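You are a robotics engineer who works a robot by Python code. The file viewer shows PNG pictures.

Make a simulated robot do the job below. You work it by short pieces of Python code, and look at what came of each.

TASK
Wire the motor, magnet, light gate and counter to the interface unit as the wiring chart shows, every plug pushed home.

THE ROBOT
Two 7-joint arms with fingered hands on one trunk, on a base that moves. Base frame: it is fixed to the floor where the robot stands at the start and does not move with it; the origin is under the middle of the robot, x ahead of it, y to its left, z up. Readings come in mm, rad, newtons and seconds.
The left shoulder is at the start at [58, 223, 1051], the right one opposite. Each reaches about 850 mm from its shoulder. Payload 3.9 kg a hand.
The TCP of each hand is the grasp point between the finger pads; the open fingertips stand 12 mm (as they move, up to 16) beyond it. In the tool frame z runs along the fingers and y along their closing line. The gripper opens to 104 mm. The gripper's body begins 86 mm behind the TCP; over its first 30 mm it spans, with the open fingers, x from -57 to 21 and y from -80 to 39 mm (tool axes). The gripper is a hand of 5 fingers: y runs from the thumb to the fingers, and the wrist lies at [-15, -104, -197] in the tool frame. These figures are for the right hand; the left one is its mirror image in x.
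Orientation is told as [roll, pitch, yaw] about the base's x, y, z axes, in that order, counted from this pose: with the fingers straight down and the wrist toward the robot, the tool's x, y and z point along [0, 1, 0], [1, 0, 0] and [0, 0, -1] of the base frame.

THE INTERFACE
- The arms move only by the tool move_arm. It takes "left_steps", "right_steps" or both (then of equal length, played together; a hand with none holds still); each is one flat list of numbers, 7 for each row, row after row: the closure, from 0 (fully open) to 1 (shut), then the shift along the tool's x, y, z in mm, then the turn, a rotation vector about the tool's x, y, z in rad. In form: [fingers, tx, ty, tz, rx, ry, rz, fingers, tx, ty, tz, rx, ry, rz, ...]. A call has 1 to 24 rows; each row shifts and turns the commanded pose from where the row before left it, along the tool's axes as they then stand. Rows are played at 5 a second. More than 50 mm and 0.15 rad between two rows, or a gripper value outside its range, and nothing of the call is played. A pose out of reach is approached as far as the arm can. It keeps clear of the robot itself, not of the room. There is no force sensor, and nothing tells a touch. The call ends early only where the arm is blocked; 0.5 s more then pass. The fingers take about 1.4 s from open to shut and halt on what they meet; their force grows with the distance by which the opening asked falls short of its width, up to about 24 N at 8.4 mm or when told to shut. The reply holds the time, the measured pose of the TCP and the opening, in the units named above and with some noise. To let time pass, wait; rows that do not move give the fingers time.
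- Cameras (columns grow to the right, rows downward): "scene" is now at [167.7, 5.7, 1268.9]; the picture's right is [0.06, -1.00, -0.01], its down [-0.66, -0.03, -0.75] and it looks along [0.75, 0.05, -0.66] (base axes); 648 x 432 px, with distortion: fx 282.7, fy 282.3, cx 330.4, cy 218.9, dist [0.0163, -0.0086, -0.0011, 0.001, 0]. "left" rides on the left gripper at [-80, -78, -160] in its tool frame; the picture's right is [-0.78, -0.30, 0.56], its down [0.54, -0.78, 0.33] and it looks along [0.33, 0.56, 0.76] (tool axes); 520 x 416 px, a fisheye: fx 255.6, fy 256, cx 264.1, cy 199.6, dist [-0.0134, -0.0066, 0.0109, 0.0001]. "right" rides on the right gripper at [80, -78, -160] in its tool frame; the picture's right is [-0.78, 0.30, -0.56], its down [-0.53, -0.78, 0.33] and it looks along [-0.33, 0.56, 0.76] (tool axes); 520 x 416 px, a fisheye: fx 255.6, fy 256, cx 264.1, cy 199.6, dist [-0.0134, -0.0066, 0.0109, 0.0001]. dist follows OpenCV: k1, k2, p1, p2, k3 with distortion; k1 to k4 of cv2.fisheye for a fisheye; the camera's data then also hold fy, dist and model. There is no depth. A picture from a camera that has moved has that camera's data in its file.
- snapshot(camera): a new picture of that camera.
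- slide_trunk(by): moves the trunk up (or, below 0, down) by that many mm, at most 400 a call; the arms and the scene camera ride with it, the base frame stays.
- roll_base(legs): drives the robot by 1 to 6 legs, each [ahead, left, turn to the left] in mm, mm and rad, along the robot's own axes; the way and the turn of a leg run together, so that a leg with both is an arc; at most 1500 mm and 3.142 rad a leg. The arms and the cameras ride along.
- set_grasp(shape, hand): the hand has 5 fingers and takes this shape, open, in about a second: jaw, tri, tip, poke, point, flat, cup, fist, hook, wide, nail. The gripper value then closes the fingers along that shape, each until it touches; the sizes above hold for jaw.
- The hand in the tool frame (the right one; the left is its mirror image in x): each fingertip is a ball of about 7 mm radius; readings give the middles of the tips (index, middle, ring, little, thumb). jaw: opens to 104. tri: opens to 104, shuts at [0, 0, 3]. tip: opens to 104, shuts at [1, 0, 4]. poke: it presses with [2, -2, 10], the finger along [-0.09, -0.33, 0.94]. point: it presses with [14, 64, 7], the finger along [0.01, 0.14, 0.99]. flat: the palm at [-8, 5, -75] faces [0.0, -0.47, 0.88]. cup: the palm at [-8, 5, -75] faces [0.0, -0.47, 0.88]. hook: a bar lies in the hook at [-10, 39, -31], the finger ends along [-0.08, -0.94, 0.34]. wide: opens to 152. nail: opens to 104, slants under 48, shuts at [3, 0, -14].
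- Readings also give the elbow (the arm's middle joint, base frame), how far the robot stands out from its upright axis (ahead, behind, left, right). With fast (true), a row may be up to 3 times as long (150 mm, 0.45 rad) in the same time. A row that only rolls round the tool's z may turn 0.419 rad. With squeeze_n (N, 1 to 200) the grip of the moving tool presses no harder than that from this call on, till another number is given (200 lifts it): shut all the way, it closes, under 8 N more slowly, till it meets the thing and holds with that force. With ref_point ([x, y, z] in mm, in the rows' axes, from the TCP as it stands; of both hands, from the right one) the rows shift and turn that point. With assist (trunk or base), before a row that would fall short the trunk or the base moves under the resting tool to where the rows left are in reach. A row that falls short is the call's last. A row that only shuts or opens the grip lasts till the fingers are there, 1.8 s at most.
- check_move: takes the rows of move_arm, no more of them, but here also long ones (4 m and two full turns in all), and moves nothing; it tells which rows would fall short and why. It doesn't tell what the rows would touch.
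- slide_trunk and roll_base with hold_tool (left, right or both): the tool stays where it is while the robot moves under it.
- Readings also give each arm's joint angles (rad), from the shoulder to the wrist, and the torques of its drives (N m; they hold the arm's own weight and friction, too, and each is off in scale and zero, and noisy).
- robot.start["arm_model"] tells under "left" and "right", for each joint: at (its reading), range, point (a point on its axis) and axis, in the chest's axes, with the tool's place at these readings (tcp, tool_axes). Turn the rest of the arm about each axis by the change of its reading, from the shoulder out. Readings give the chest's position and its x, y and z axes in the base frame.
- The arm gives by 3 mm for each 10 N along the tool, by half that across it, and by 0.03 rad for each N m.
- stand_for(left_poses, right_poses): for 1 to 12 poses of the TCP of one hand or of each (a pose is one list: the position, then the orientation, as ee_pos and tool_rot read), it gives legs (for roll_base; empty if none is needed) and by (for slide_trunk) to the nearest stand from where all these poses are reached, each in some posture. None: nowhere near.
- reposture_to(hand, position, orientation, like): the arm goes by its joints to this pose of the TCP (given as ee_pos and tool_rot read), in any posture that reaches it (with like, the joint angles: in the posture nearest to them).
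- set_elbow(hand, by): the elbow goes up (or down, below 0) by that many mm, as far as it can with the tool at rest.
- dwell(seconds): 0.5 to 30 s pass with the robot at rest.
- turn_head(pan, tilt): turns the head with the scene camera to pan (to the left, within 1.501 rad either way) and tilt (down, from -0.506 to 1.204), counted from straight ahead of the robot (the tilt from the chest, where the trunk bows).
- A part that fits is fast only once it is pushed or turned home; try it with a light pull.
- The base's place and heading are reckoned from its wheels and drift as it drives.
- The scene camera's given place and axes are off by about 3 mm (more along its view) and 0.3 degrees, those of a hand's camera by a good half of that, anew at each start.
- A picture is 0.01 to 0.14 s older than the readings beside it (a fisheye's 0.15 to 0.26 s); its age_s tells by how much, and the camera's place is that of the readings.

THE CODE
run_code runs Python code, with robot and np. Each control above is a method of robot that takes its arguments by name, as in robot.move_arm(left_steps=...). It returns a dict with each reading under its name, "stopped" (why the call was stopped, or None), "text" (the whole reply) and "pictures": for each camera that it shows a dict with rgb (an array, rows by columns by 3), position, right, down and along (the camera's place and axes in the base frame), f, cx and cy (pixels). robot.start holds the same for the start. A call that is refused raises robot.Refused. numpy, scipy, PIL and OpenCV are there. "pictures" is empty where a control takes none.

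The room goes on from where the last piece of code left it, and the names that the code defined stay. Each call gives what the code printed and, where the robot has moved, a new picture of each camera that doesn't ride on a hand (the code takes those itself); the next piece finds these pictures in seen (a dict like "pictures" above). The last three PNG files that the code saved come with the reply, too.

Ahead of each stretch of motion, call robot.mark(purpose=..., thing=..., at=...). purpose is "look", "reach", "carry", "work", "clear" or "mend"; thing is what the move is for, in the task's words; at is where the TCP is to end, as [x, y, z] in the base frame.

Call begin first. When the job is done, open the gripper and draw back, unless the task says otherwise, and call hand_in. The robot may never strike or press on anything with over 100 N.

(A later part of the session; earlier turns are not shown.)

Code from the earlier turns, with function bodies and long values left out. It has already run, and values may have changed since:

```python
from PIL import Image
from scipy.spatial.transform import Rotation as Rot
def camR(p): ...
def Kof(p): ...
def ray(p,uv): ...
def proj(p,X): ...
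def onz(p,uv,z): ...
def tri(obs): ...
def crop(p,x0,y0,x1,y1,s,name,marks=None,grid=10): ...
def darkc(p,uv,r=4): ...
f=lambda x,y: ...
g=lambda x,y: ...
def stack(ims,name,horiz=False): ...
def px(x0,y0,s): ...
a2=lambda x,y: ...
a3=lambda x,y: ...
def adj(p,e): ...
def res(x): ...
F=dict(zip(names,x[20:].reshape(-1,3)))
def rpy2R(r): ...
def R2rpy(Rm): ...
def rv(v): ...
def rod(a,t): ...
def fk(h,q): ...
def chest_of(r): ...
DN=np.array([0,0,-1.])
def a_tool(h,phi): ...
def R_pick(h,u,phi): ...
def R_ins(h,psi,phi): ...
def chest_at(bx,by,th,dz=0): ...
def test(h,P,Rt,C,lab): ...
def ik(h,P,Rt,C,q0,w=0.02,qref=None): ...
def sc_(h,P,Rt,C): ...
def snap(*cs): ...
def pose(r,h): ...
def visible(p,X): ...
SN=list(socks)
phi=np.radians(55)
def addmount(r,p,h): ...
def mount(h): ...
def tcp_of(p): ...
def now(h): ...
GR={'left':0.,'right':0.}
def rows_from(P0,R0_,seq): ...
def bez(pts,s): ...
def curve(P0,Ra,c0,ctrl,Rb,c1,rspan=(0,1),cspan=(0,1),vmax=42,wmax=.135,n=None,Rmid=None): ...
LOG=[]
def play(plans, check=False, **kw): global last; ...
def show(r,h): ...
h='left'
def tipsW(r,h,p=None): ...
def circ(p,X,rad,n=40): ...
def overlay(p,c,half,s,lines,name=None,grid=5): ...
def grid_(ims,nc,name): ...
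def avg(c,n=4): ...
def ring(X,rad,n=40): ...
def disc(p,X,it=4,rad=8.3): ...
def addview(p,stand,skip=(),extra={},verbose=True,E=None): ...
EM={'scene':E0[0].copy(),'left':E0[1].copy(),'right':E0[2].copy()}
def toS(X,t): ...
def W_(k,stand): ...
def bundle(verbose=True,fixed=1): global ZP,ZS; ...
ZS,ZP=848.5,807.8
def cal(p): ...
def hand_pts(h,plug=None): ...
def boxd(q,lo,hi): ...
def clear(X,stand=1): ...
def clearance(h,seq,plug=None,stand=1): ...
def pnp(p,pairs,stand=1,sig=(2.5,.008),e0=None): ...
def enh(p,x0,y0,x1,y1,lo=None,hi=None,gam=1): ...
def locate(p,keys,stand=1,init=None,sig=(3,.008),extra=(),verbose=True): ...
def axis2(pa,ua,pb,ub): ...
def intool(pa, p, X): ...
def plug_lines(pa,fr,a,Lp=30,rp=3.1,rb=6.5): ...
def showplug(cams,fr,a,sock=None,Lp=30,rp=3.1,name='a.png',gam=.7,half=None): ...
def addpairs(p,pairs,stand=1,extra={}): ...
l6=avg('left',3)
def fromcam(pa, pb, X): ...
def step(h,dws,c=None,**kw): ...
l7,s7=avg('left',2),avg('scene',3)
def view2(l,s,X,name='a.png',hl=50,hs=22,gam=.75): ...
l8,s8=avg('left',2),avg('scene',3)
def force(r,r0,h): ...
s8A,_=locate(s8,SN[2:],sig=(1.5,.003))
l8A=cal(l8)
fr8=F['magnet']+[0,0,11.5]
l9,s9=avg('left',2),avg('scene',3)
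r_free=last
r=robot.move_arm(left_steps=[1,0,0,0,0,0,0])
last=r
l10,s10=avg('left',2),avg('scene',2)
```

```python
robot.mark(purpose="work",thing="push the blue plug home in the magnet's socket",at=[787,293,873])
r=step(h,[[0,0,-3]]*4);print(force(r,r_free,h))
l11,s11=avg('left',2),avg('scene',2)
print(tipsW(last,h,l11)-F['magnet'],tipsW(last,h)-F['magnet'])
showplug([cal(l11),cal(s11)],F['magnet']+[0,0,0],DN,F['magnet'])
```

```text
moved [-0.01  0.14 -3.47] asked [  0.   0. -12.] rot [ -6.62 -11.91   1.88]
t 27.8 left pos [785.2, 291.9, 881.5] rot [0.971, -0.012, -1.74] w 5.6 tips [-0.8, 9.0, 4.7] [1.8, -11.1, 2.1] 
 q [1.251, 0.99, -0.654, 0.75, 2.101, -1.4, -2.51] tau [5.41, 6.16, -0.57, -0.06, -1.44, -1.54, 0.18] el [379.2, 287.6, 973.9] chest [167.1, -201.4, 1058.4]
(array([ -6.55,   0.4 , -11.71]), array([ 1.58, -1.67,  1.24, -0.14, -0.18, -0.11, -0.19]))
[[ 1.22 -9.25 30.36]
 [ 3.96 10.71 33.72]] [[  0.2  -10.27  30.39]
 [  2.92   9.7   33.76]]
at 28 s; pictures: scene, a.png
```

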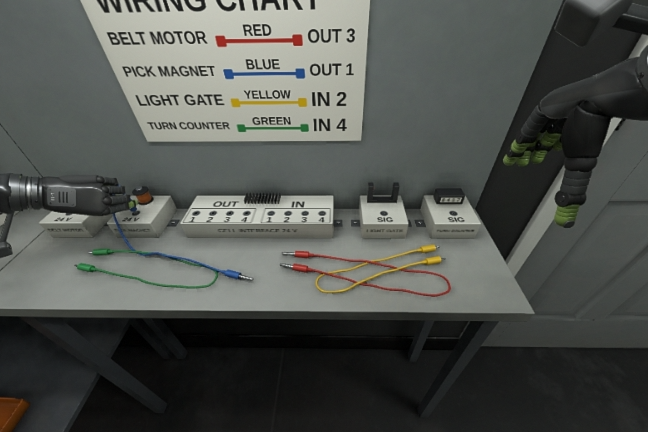

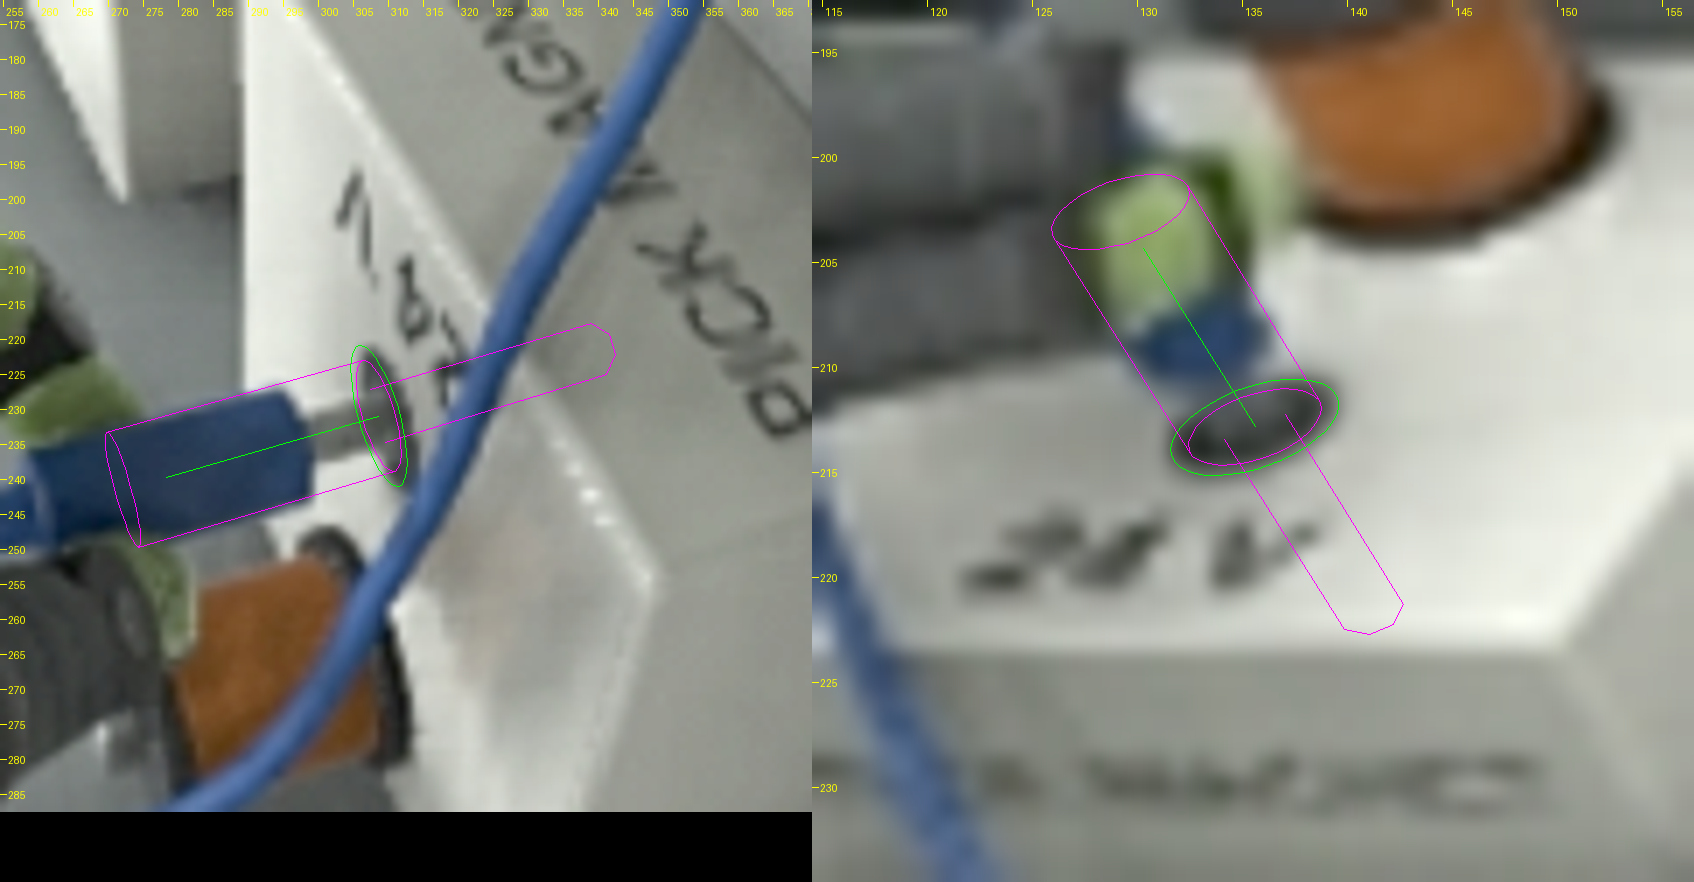

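```python
r=step(h,[[1.3,0,-3],[1.3,0,-3]]);print(force(r,r_free,h))
l12,s12=avg('left',2),avg('scene',2)
print(tipsW(last,h,l12)-F['magnet'],tipsW(last,h)-F['magnet'])
showplug([cal(l12),cal(s12)],F['magnet']+[0,0,0],DN,F['magnet'])
```

```text
moved [ 3.2  -0.2  -8.95] asked [ 2.6  0.  -6. ] rot [ 2.96  6.4  -0.44]
t 28.5 left pos [787.7, 293.0, 873.4] rot [0.968, -0.013, -1.741] w 5.5 tips [-0.8, 9.0, 4.7] [1.1, -12.2, 1.6] 
 q [1.255, 0.974, -0.656, 0.719, 2.094, -1.407, -2.529] tau [7.9, 6.46, 0.2, 0.57, -0.87, -0.25, -0.01] el [381.0, 286.7, 974.8] chest [167.3, -201.2, 1058.2]
(array([-1.02,  1.23, -8.89]), array([ 1.53, -0.91,  0.5 ,  0.05, -0.14, -0.08, -0.14]))
[[ 4.4  -9.45 21.37]
 [ 6.56 11.73 24.47]] [[ 2.68 -9.17 22.29]
 [ 4.82 12.01 25.33]]
at 29 s; pictures: scene, a.png
```

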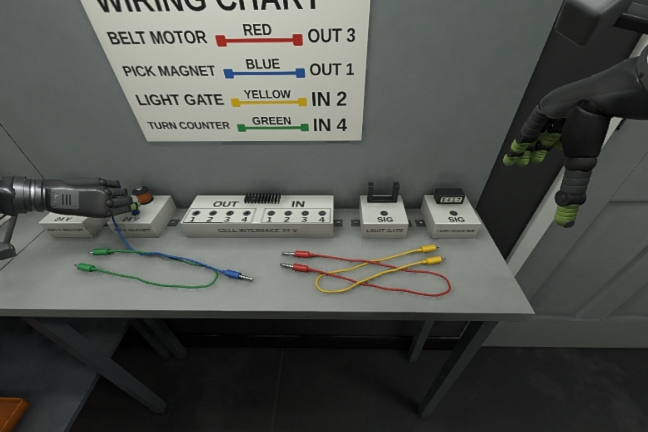

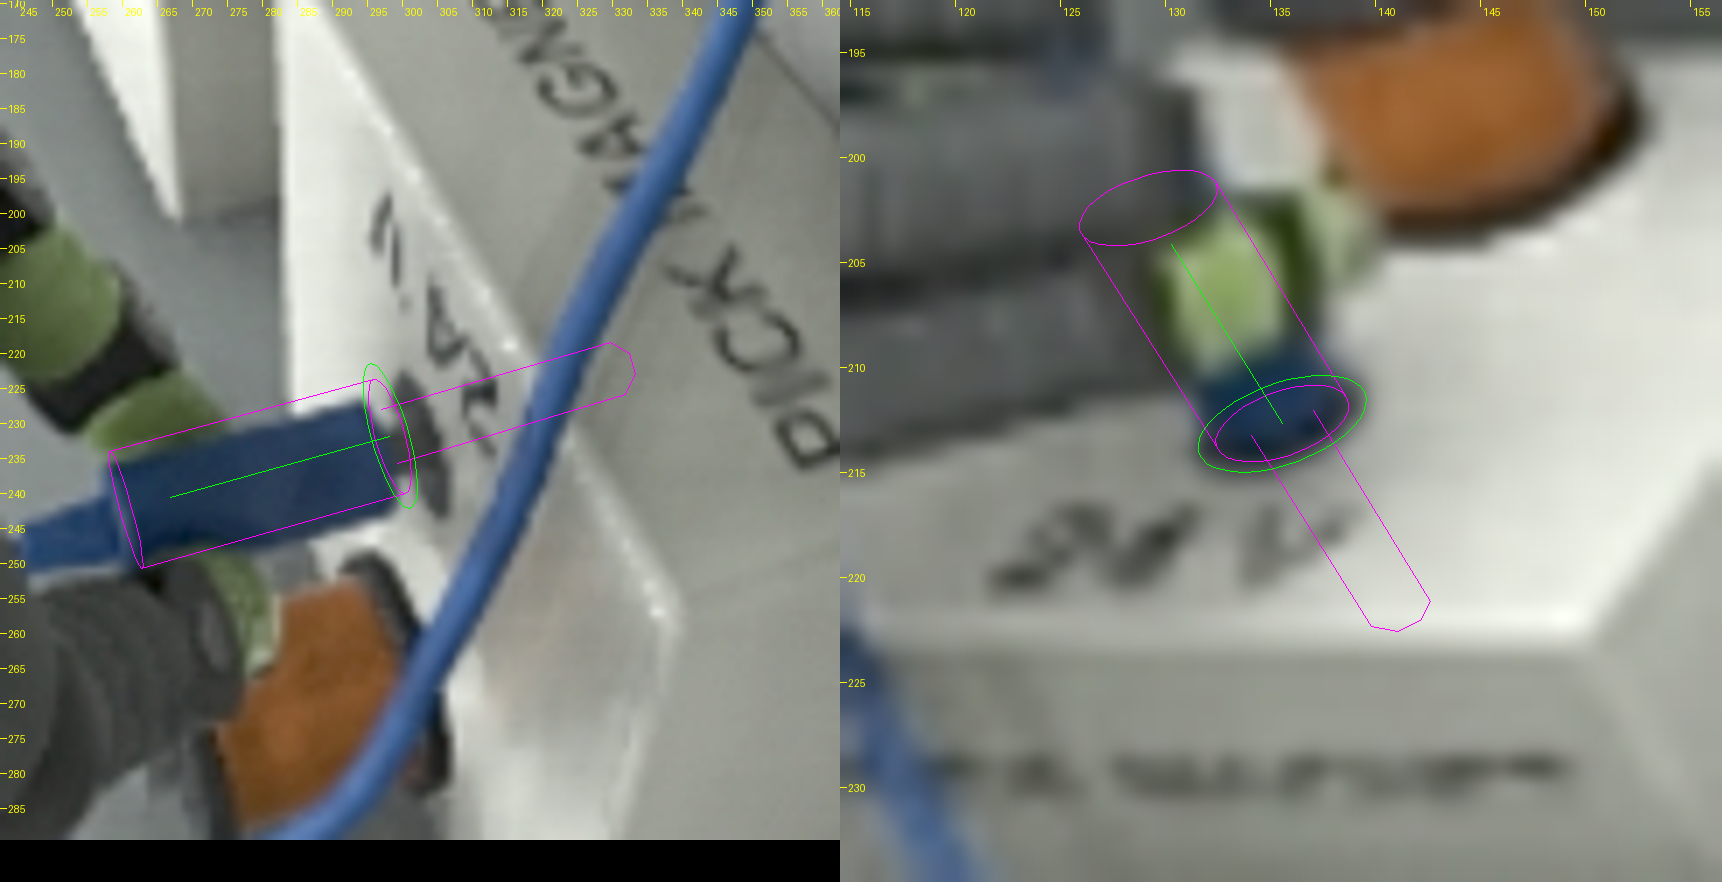

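```python
r=step(h,[[.5,0,-3],[.5,0,-2.5],[.4,0,-2]]);print(force(r,r_free,h))
l13,s13=avg('left',2),avg('scene',2)
view2(l13,s13,F['magnet']+[0,0,10],hl=33,hs=20)
```

```text
moved [ 6.29 -3.43 -8.32] asked [ 1.4  0.  -7.5] rot [ 0.58 -2.1   0.34]
t 29.6 left pos [795.1, 289.5, 865.3] rot [0.966, -0.012, -1.744] w 6.9 tips [-1.5, 2.9, 2.0] [1.6, -7.4, -0.6] 
 q [1.257, 0.955, -0.656, 0.691, 2.087, -1.405, -2.55] tau [6.54, 10.01, 0.19, 0.19, -1.05, -2.01, 0.31] el [390.3, 282.1, 971.3] chest [170.9, -202.6, 1056.0]
(array([-12.59,   1.85,  -6.93]), array([ 1.19, -0.75,  0.63,  0.19, -0.14, -0.06, -0.11]))
at 30 s; pictures: scene, a.png
```

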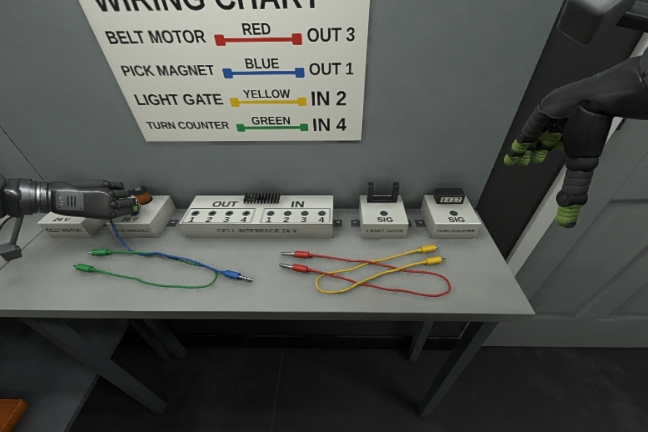

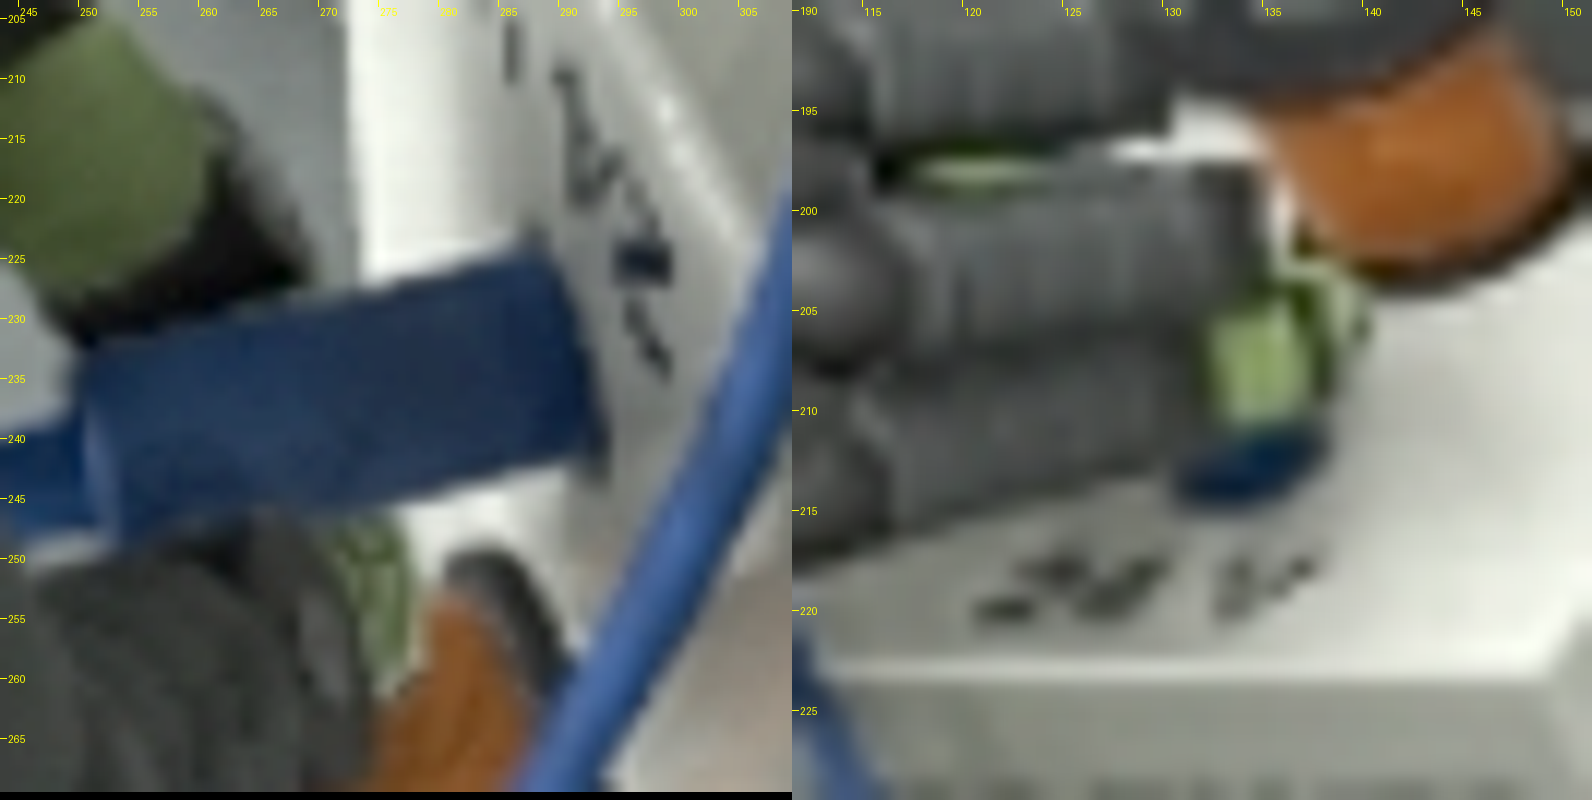

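```python
robot.mark(purpose="work",thing="light pull on the blue plug in the magnet's socket",at=[787,293,873])
r=step(h,[[-2,0,3],[-2,0,3],[0,0,2],[0,0,2],[0,0,2]],squeeze_n=4);print(force(r,r_free,h))
l14,s14=avg('left',2),avg('scene',2)
view2(l14,s14,F['magnet']+[0,0,10],hl=33,hs=20)
```

```text
moved [-6.62  1.09  5.88] asked [-4.  0. 12.] rot [ 5.21  7.83 -2.09]
t 31.4 left pos [788.3, 292.9, 867.8] rot [0.961, -0.008, -1.741] w 3.7 tips [-0.9, 9.3, 4.5] [-1.2, -12.1, 3.1] 
 q [1.241, 0.979, -0.649, 0.74, 2.089, -1.4, -2.52] tau [11.63, 12.27, 2.96, 1.62, 0.77, -1.2, 0.1] el [382.7, 288.3, 973.6] chest [170.4, -200.3, 1057.6]
(array([-11.48,   2.76,   3.04]), array([ 0.19,  0.02, -0.2 , -0.08,  0.  , -0.01, -0.04]))
at 31 s; pictures: scene, a.png
```

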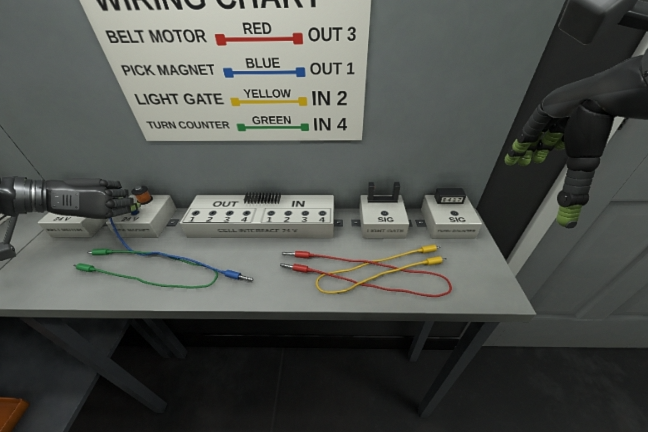

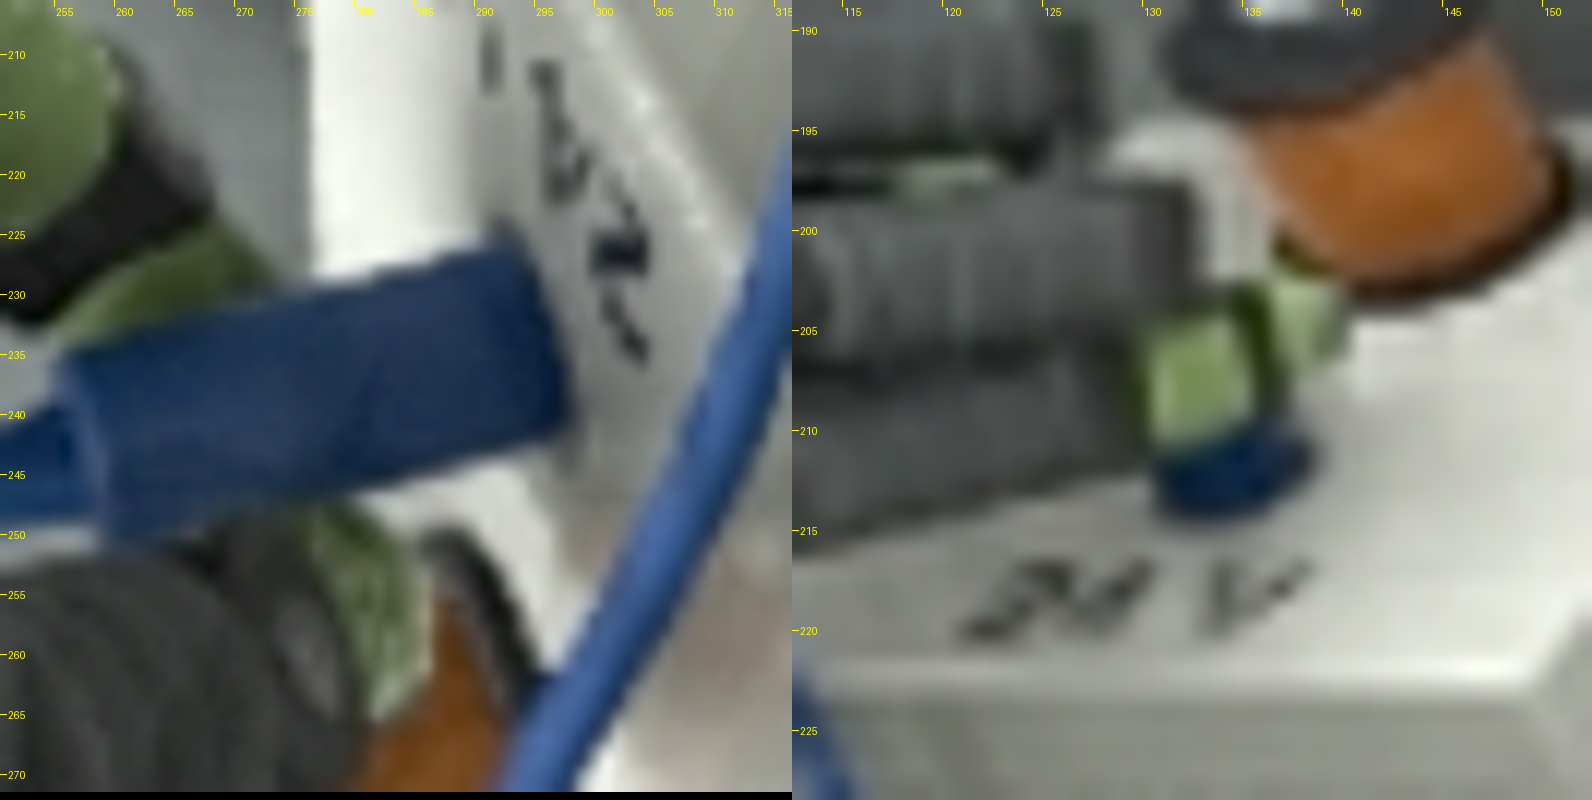

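```python
P0,Ra=now(h)
Pw=P0+Ra@np.array([0,-5,-75.])
robot.mark(purpose="clear",thing="blue plug in the magnet's socket",at=Pw.round().tolist())
seq=[(P0+[0,0,-2],Ra,.7),(P0+[0,0,-2],Ra,.7)]+curve(P0+[0,0,-2],Ra,.7,[Pw],Ra,.7,vmax=28,n=4)
r=play({h:(P0,Ra,seq)},squeeze_n=200);show(r,h)
l15,s15=avg('left',2),avg('scene',3)
Image.fromarray(l15['rgb']).resize((1040,832),Image.BICUBIC).save('a.png')
crop(s15,40,150,290,310,6,'b.png')
```

```text
t 33.2 left pos [725.4, 309.7, 914.6] rot [0.959, -0.01, -1.741] w 30.7 tips [-0.7, 22.5, 4.1] [0.2, -23.2, 2.0] 
 q [1.101, 1.213, -0.595, 1.035, 2.229, -1.375, -2.407] tau [9.85, 9.38, 3.74, 1.4, 1.03, 0.14, -0.11] el [314.0, 323.0, 988.2] chest [168.7, -200.3, 1057.2]
at 33 s; pictures: scene, a.png, b.png
```

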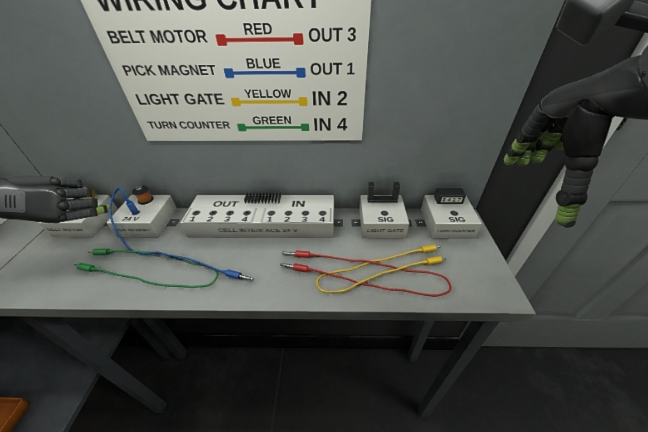

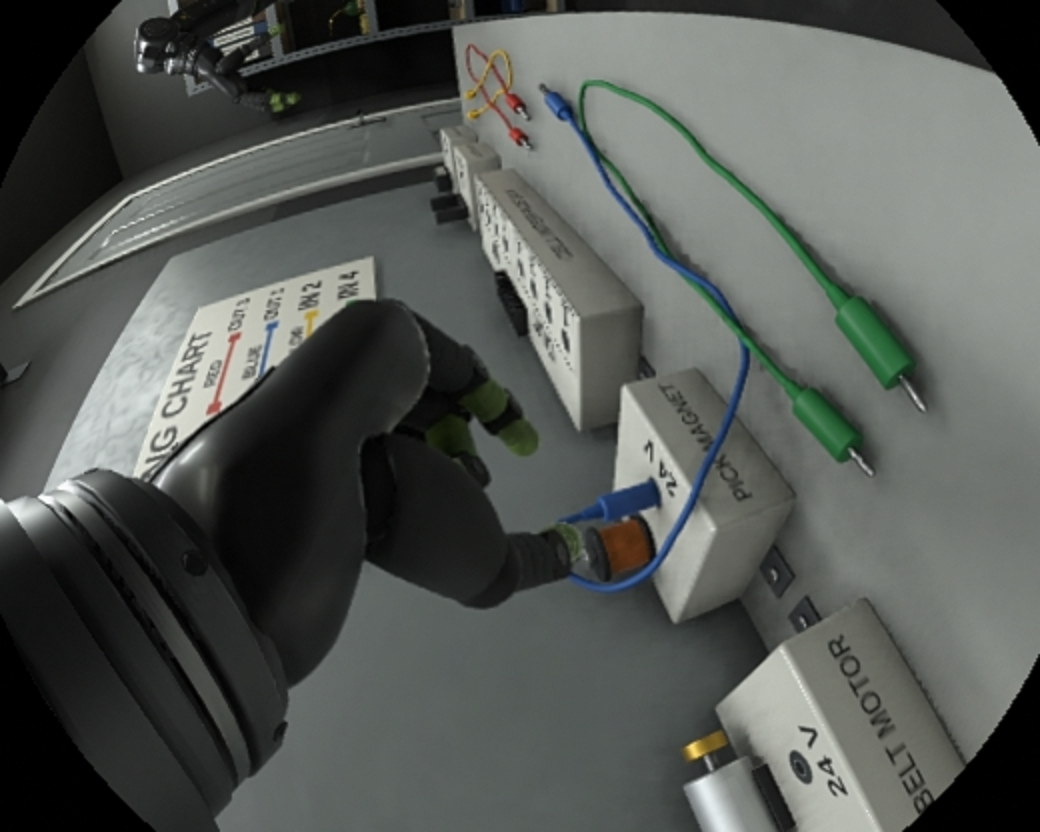

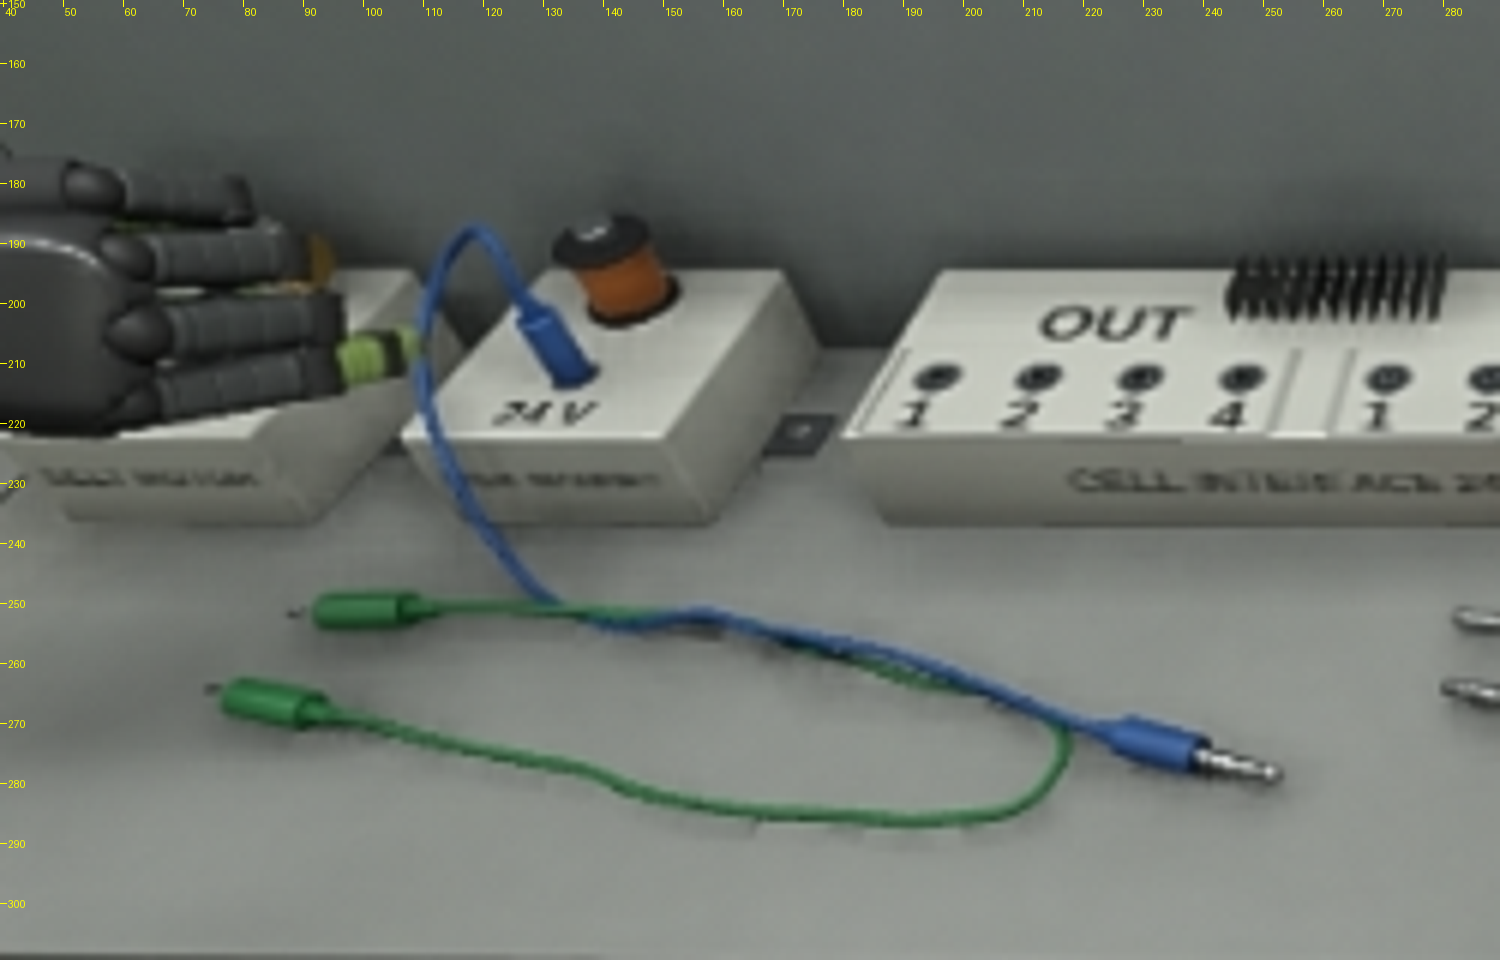

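```python
s15A,_=locate(s15,SN[2:],sig=(1.5,.003))
def lying(pa,uf,ut):
    f_=onz(pa,uf,ZP);t_=onz(pa,ut,ZP);a=(t_-f_)/np.linalg.norm(t_-f_);return f_,a,np.linalg.norm(t_-f_)
fr,a,ln=lying(s15A,(239.2,275.3),(252.8,278.6));print(fr,a,ln)
showplug([s15A,cal(l15)],fr,a,gam=1)
```

```text
scene d [-0.11  0.01  0.19 -0.04  0.26  0.08] {'o1': [-0.0, -0.0], 'o2': [0.0, -0.0], 'o3': [0.0, -0.0], 'o4': [-0.0, 0.0], 'i1': [0.0, -0.0], 'i2': [-0.0, 0.0], 'i3': [0.0, -0.0], 'i4': [-0.0, -0.0], 'gate': [-0.0, 0.0], 'counter': [0.0, -0.0]}
[654.89  17.36 807.38] [-0.21 -0.98  0.  ] 30.003143403784666
at 33 s; pictures: a.png
```

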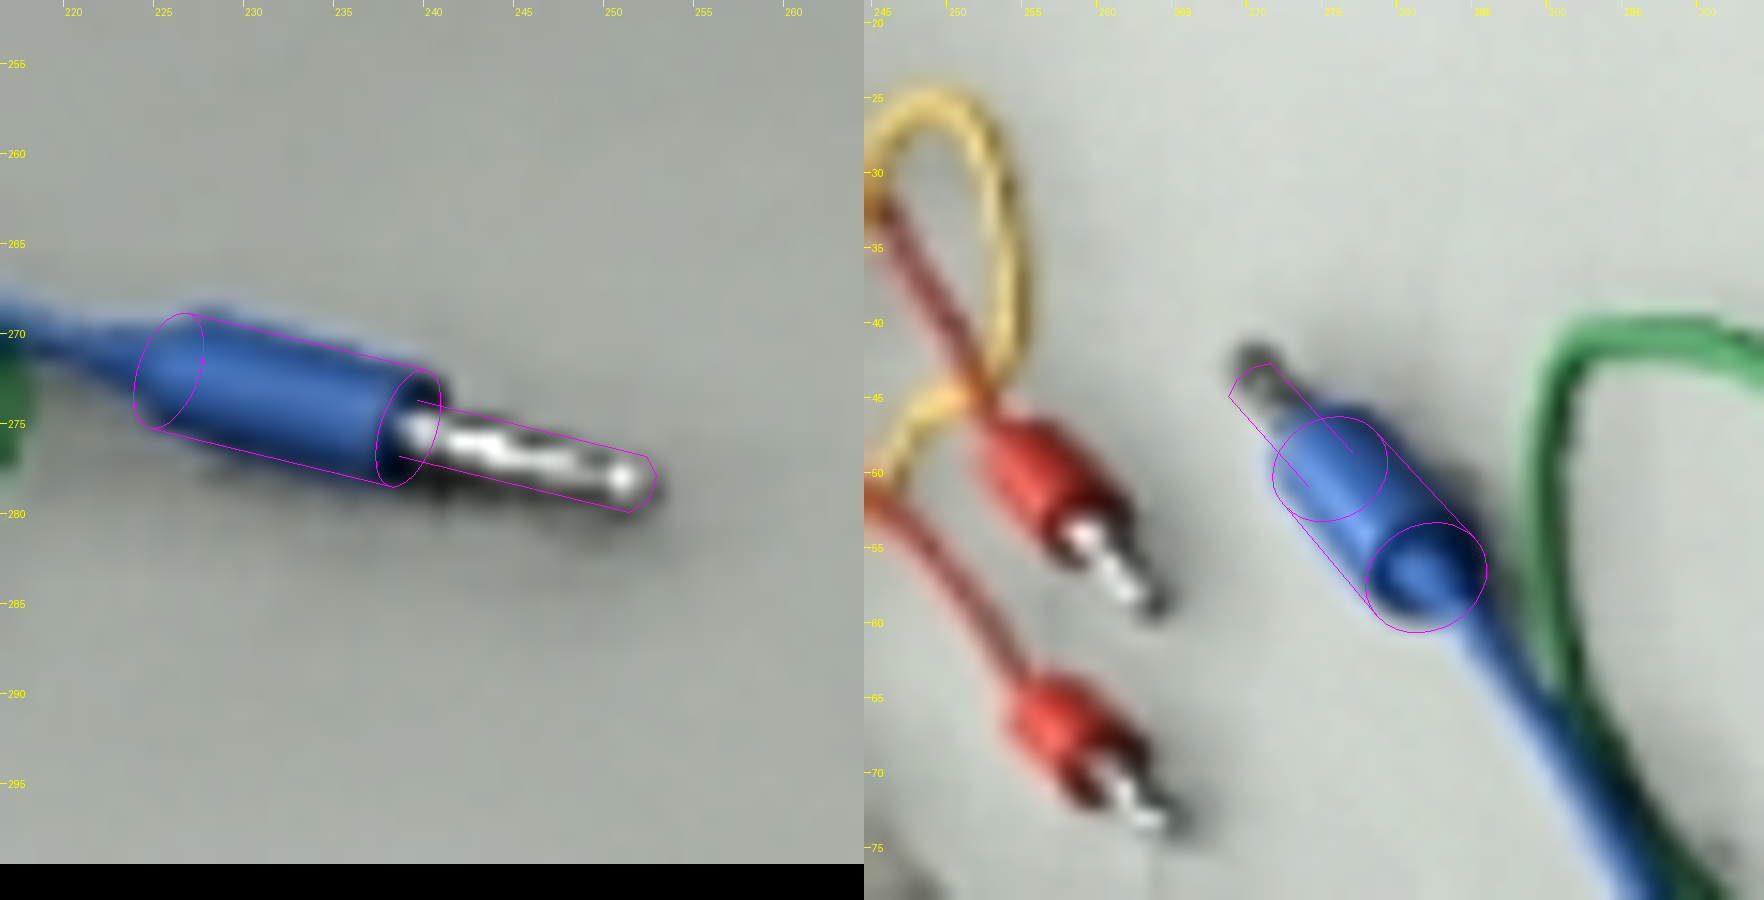

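```python
def est(h):
    Pa,Ra_=pose(last,h);Pb,Rb=now(h)
    return .6*Pa+.4*Pb,Ra_@rv(.4*Rot.from_matrix(Ra_.T@Rb).as_rotvec())
def pick_pose(h,fr,a,back=21,zb=805.0,roll=4,yoff=-.6):
    Rp=R_pick(h,a,phi);at=a_tool(h,phi)
    for sg in (1,-1):
        Rq=Rp@rv(sg*np.radians(roll)*at)
        if Rq[2,1]>=0: break
    G=fr-back*a;G[2]=zb
    return G-Rq@np.array([0,yoff,3.4]),Rq
Pp,Rp=pick_pose(h,fr,a)
P0,Ra=est(h)
H=Pp+[0,0,22]
seq=curve(P0,Ra,.7,[P0+[-70,-30,25],Pp+[0,30,130],H],Rp,.75,rspan=(.03,.85),cspan=(.2,.5))
seq=seq[:-1]+[(H,Rp,.75),(Pp+[0,0,11],Rp,.75),(Pp+[0,0,4],Rp,.75),(Pp,Rp,.75)]
EXTRA=['magnet'];clearance(h,seq);print(play({h:(P0,Ra,seq)},check=True))
```

```text
0 [717. 305. 918.] [(57.7, 'tipT', 'plugmagnet'), (58.2, 'tipI', 'plugmagnet'), (68.2, 'cam', 'lbox')]
1 [708. 297. 921.] [(65.9, 'tipT', 'plugmagnet'), (67.7, 'tipI', 'plugmagnet'), (85.0, 'ipT', 'plugmagnet')]
2 [699. 286. 924.] [(74.4, 'tipT', 'plugmagnet'), (76.7, 'tipI', 'plugmagnet'), (91.5, 'ipT', 'plugmagnet')]
3 [692. 274. 926.] [(83.4, 'tipT', 'plugmagnet'), (85.9, 'tipI', 'plugmagnet'), (98.4, 'ipT', 'plugmagnet')]
4 [686. 260. 927.] [(91.6, 'tipT', 'magnet'), (94.2, 'tipI', 'magnet'), (106.2, 'ipT', 'plugmagnet')]
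5 [681. 244. 928.] [(97.0, 'tipT', 'magnet'), (98.6, 'tipI', 'magnet'), (113.2, 'ipT', 'magnet')]
6 [676. 227. 928.] [(101.7, 'tipT', 'magnet'), (104.0, 'tipI', 'magnet'), (118.2, 'ipT', 'magnet')]
7 [672. 210. 927.] [(105.8, 'tipI', 'iface'), (106.9, 'tipT', 'magnet'), (120.5, 'ipT', 'table')]
8 [669. 192. 925.] [(104.1, 'tipI', 'iface'), (108.1, 'tipT', 'table'), (118.8, 'ipT', 'table')]
9 [666. 173. 922.] [(103.6, 'tipI', 'iface'), (105.3, 'tipT', 'table'), (116.2, 'ipT', 'table')]
10 [664. 155. 918.] [(101.6, 'tipT', 'table'), (102.4, 'tipI', 'iface'), (112.8, 'ipT', 'table')]
11 [663. 137. 913.] [(96.9, 'tipT', 'table'), (100.2, 'tipI', 'iface'), (108.5, 'ipT', 'table')]
12 [662. 119. 907.] [(91.3, 'tipT', 'table'), (97.3, 'tipI', 'iface'), (100.6, 'pipL', 'iface')]
13 [661. 103. 899.] [(84.6, 'tipT', 'table'), (89.3, 'pipL', 'iface'), (90.6, 'pipR', 'iface')]
14 [660.  87. 890.] [(76.7, 'tipT', 'table'), (77.8, 'pipL', 'iface'), (79.7, 'pipR', 'iface')]
15 [660.  74. 880.] [(67.2, 'pipL', 'iface'), (67.7, 'tipT', 'table'), (68.9, 'pipR', 'iface')]
16 [660.  58. 864.] [(52.8, 'tipT', 'table'), (54.1, 'tipI', 'table'), (57.5, 'pipL', 'iface')]
17 [660.  44. 841.] [(29.4, 'tipT', 'table'), (30.7, 'tipI', 'table'), (42.4, 'ipT', 'table')]
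18 [660.  40. 830.] [(18.3, 'tipT', 'table'), (19.5, 'tipI', 'table'), (31.3, 'ipT', 'table')]
19 [660.  40. 819.] [(7.3, 'tipT', 'table'), (8.5, 'tipI', 'table'), (20.3, 'ipT', 'table')]
20 [660.  40. 812.] [(0.3, 'tipT', 'table'), (1.5, 'tipI', 'table'), (13.3, 'ipT', 'table')]
21 [660.  40. 808.] [(-3.7, 'tipT', 'table'), (-2.5, 'tipI', 'table'), (9.3, 'ipT', 'table')]
every row is in reach
left fingertips at the last pose, as now bent (base frame): [[682.0, 33.0, 805.0], [661.0, 75.0, 841.0], [662.0, 94.0, 838.0], [664.0, 107.0, 836.0], [637.0, 44.0, 803.0]]
at 33 s; pictures: scene
```

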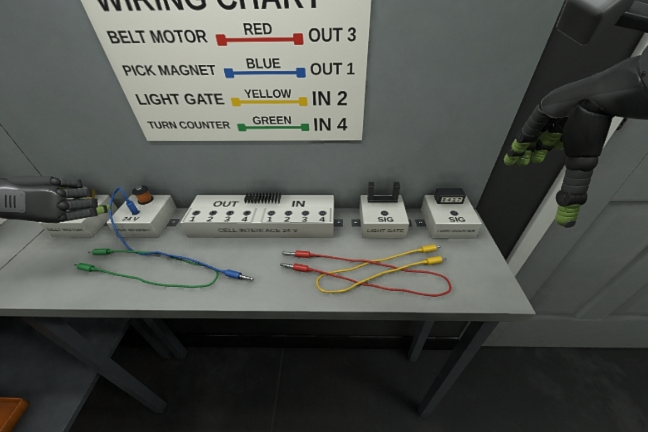

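```python
seq=[(P,Rm,.7 if i<8 else .76) for i,(P,Rm,c) in enumerate(seq)]
robot.mark(purpose="reach",thing="blue lead, second plug",at=Pp.round().tolist())
r=play({h:(P0,Ra,seq)});show(r,h);CMD={h:(Pp,Rp)}
l16,s16=avg('left',2),avg('scene',2);addmount(r,l16,h)
print(tipsW(r,h),tipsW(r,h,l16),fr-21*a)
showplug([cal(l16),cal(s16)],fr,a,gam=1)
```

```text
t 38.1 left pos [659.7, 41.5, 812.0] rot [-0.606, -0.074, -0.218] w 25.9 tips [-0.2, 19.4, 4.0] [-2.9, -19.7, 3.4] 
 q [1.016, 1.234, -0.981, 1.841, 1.702, -0.67, 0.325] tau [6.31, 5.5, 1.75, 0.5, -0.44, -0.22, -0.48] el [306.3, 326.1, 978.3] chest [168.0, -200.5, 1055.5]
[[678.29  34.88 810.27]
 [639.67  41.51 809.4 ]] [[678.85  32.55 809.82]
 [640.24  39.23 809.06]] [659.33  37.89 807.38]
at 38 s; pictures: scene, a.png
```

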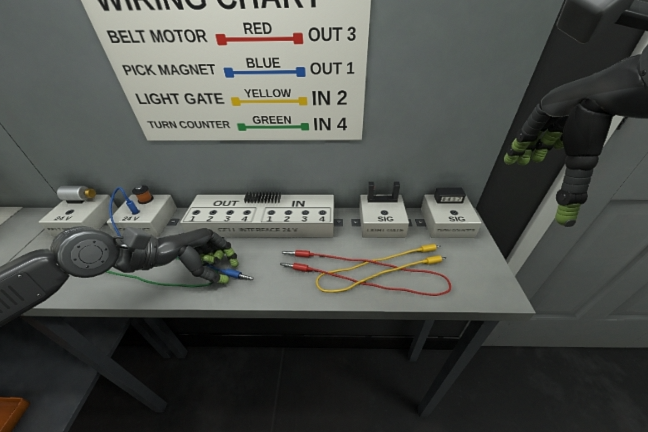

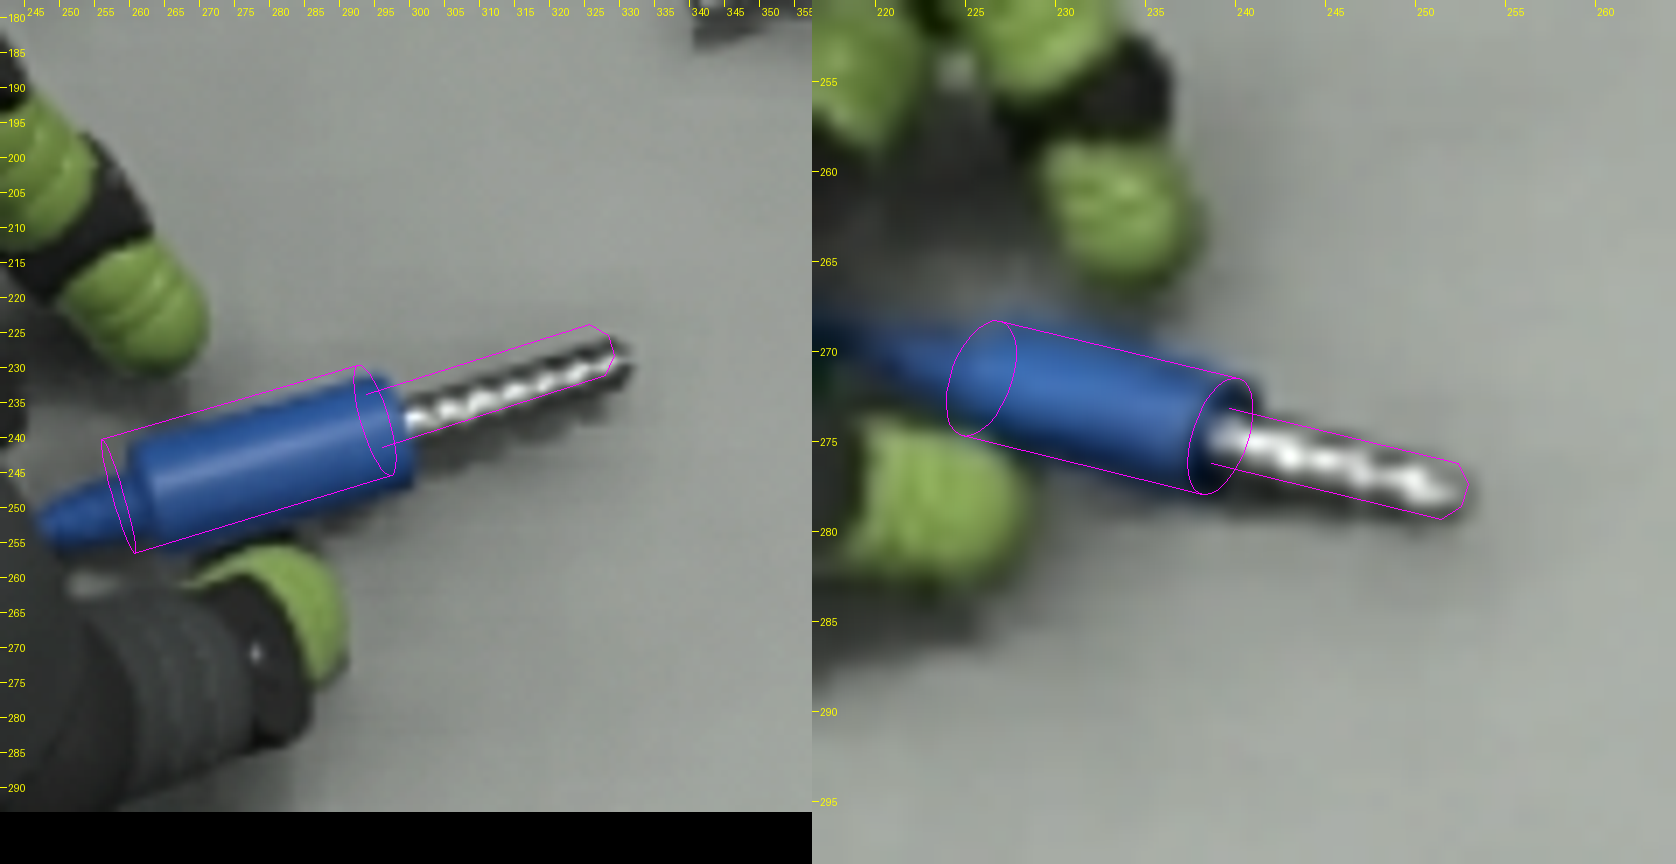

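```python
r=robot.move_arm(left_steps=[1,0,0,0,0,0,0]);last=r;LOG.append(r);GR[h]=1;show(r,h)
l17=avg('left',2)
print(tipsW(r,h))
crop(l17,240,200,340,280,10,'a.png',grid=5)
```

```text
t 39.5 left pos [660.1, 40.2, 810.0] rot [-0.608, -0.074, -0.217] w 8.2 tips [-0.8, 7.7, 4.2] [-3.8, -12.5, 3.0] 
 q [1.012, 1.234, -0.983, 1.843, 1.7, -0.665, 0.325] tau [6.45, 7.03, 2.49, 0.52, -0.48, 0.2, -0.46] el [305.6, 326.3, 973.0] chest [168.4, -200.8, 1055.3]
[[667.16  35.51 807.59]
 [646.91  38.16 808.78]]
at 39 s; pictures: scene, a.png
```

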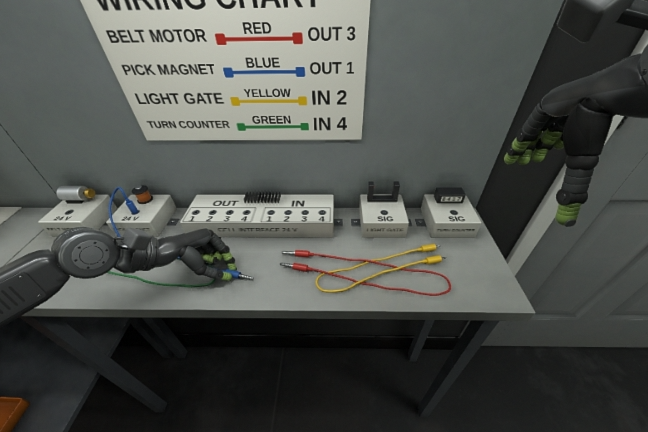

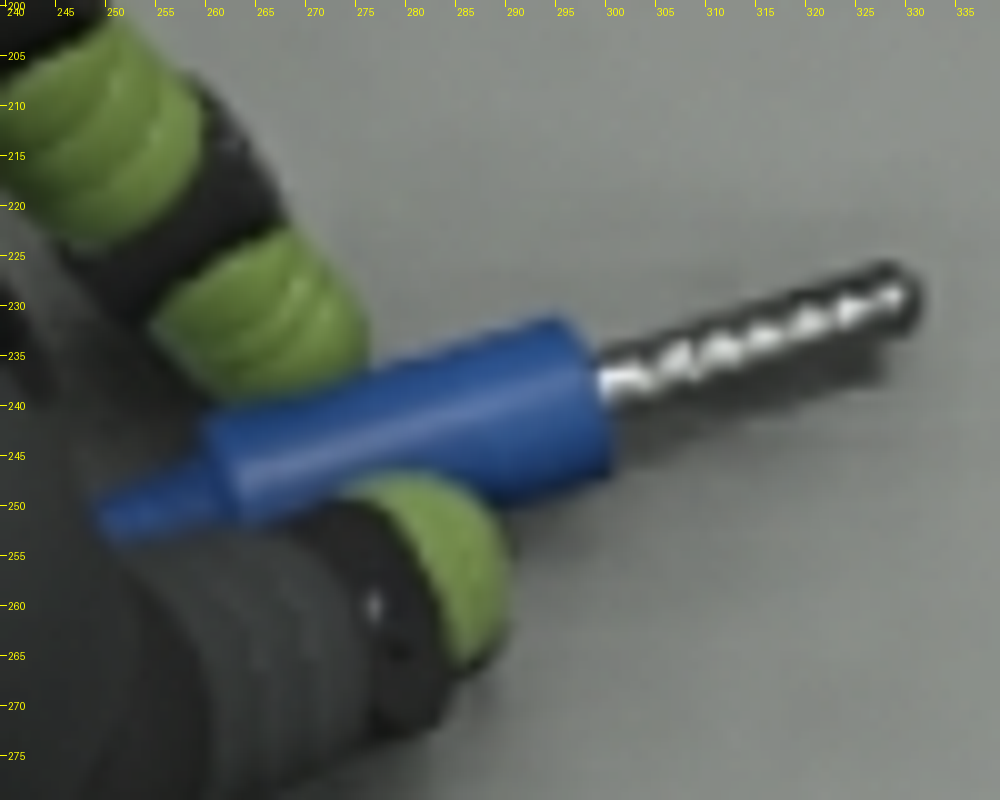

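```python
def camat(p,P,Rt):
    t,Rm=mount(p['cam']);q=dict(p);q['position']=P+Rt@t;q['right'],q['down'],q['along']=(Rt@Rm).T;return adj(q,EM[p['cam']])
def plug_in_tool(p,uf,ut,P,Rt,z=None):
    pa=camat(p,P,Rt);z=ZP if z is None else z
    return (onz(pa,uf,z)-P)@Rt,(onz(pa,ut,z)-P)@Rt
Pe,Re=est(h)
frT,tpT=plug_in_tool(l17,(297.8,238.4),(331.5,228.6),Pe,Re);aT=(tpT-frT)/np.linalg.norm(tpT-frT);print(frT,tpT,aT,np.linalg.norm(tpT-frT))
def upright(Rm,aT):
    v=Rm@aT;ax=np.cross(v,DN);return rv(ax/max(np.linalg.norm(ax),1e-9)*np.arcsin(min(1,np.linalg.norm(ax))))@Rm
Ri=upright(R_ins(h,np.radians(-5),phi),aT);Ph=F['o1']+[0,0,11]-Ri@tpT
P0,Ra=CMD[h]
seq=curve(P0,Ra,1,[P0+[0,10,115],Ph+[-70,-10,30],Ph],Ri,1,rspan=(.12,.92))
print(len(seq));clearance(h,seq,tpT);print(play({h:(P0,Ra,seq)},check=True))
```

```text
[-17.98  -2.66  16.2 ] [-42.09  -3.31  32.95] [-0.82 -0.02  0.57] 29.358920735122854
18
0 [661.  42. 826.] [(14.4, 'tipT', 'table'), (15.7, 'tipI', 'table'), (19.9, 'pin', 'table')]
1 [664.  49. 853.] [(40.4, 'tipT', 'table'), (42.7, 'tipI', 'table'), (44.0, 'pin', 'table')]
2 [667.  54. 866.] [(52.3, 'pin', 'table'), (52.5, 'tipT', 'table'), (56.4, 'pipL', 'iface')]
3 [671.  60. 878.] [(59.1, 'pin', 'table'), (63.3, 'tipT', 'table'), (66.9, 'pipL', 'iface')]
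4 [676.  67. 888.] [(64.5, 'pin', 'table'), (72.9, 'tipT', 'table'), (77.6, 'tipI', 'iface')]
5 [681.  75. 897.] [(68.6, 'pin', 'table'), (78.3, 'tipI', 'iface'), (81.3, 'tipT', 'table')]
6 [687.  82. 905.] [(71.5, 'pin', 'table'), (78.8, 'tipI', 'iface'), (88.5, 'tipT', 'table')]
7 [694.  90. 911.] [(73.4, 'pin', 'table'), (79.0, 'tipI', 'iface'), (86.1, 'tipT', 'iface')]
8 [702.  98. 916.] [(74.4, 'pin', 'table'), (78.8, 'tipI', 'iface'), (82.1, 'tipT', 'iface')]
9 [710. 106. 920.] [(74.5, 'pin', 'table'), (78.0, 'tipI', 'iface'), (78.0, 'tipT', 'iface')]
10 [718. 114. 923.] [(65.1, 'pin', 'iface'), (74.1, 'tipT', 'iface'), (76.7, 'tipI', 'iface')]
11 [727. 122. 924.] [(53.5, 'pin', 'iface'), (70.6, 'tipT', 'iface'), (74.8, 'tipI', 'iface')]
12 [737. 129. 925.] [(41.5, 'pin', 'iface'), (67.6, 'tipT', 'iface'), (72.6, 'tipI', 'iface')]
13 [747. 135. 924.] [(29.7, 'pin', 'iface'), (65.4, 'tipT', 'iface'), (70.1, 'tipI', 'iface')]
14 [757. 141. 923.] [(20.7, 'pin', 'iface'), (64.2, 'tipT', 'iface'), (67.5, 'tipI', 'iface')]
15 [768. 145. 920.] [(17.3, 'pin', 'iface'), (63.0, 'tipT', 'iface'), (64.3, 'tipI', 'iface')]
16 [779. 149. 917.] [(13.8, 'pin', 'iface'), (60.2, 'tipT', 'iface'), (60.3, 'tipI', 'iface')]
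17 [790. 151. 912.] [(9.4, 'pin', 'iface'), (55.8, 'tipT', 'iface'), (55.9, 'tipI', 'iface')]
every row is in reach
left fingertips at the last pose, as now bent (base frame): [[792.0, 142.0, 909.0], [754.0, 159.0, 947.0], [758.0, 162.0, 965.0], [759.0, 163.0, 978.0], [791.0, 164.0, 907.0]]
at 39 s; pictures: scene
```

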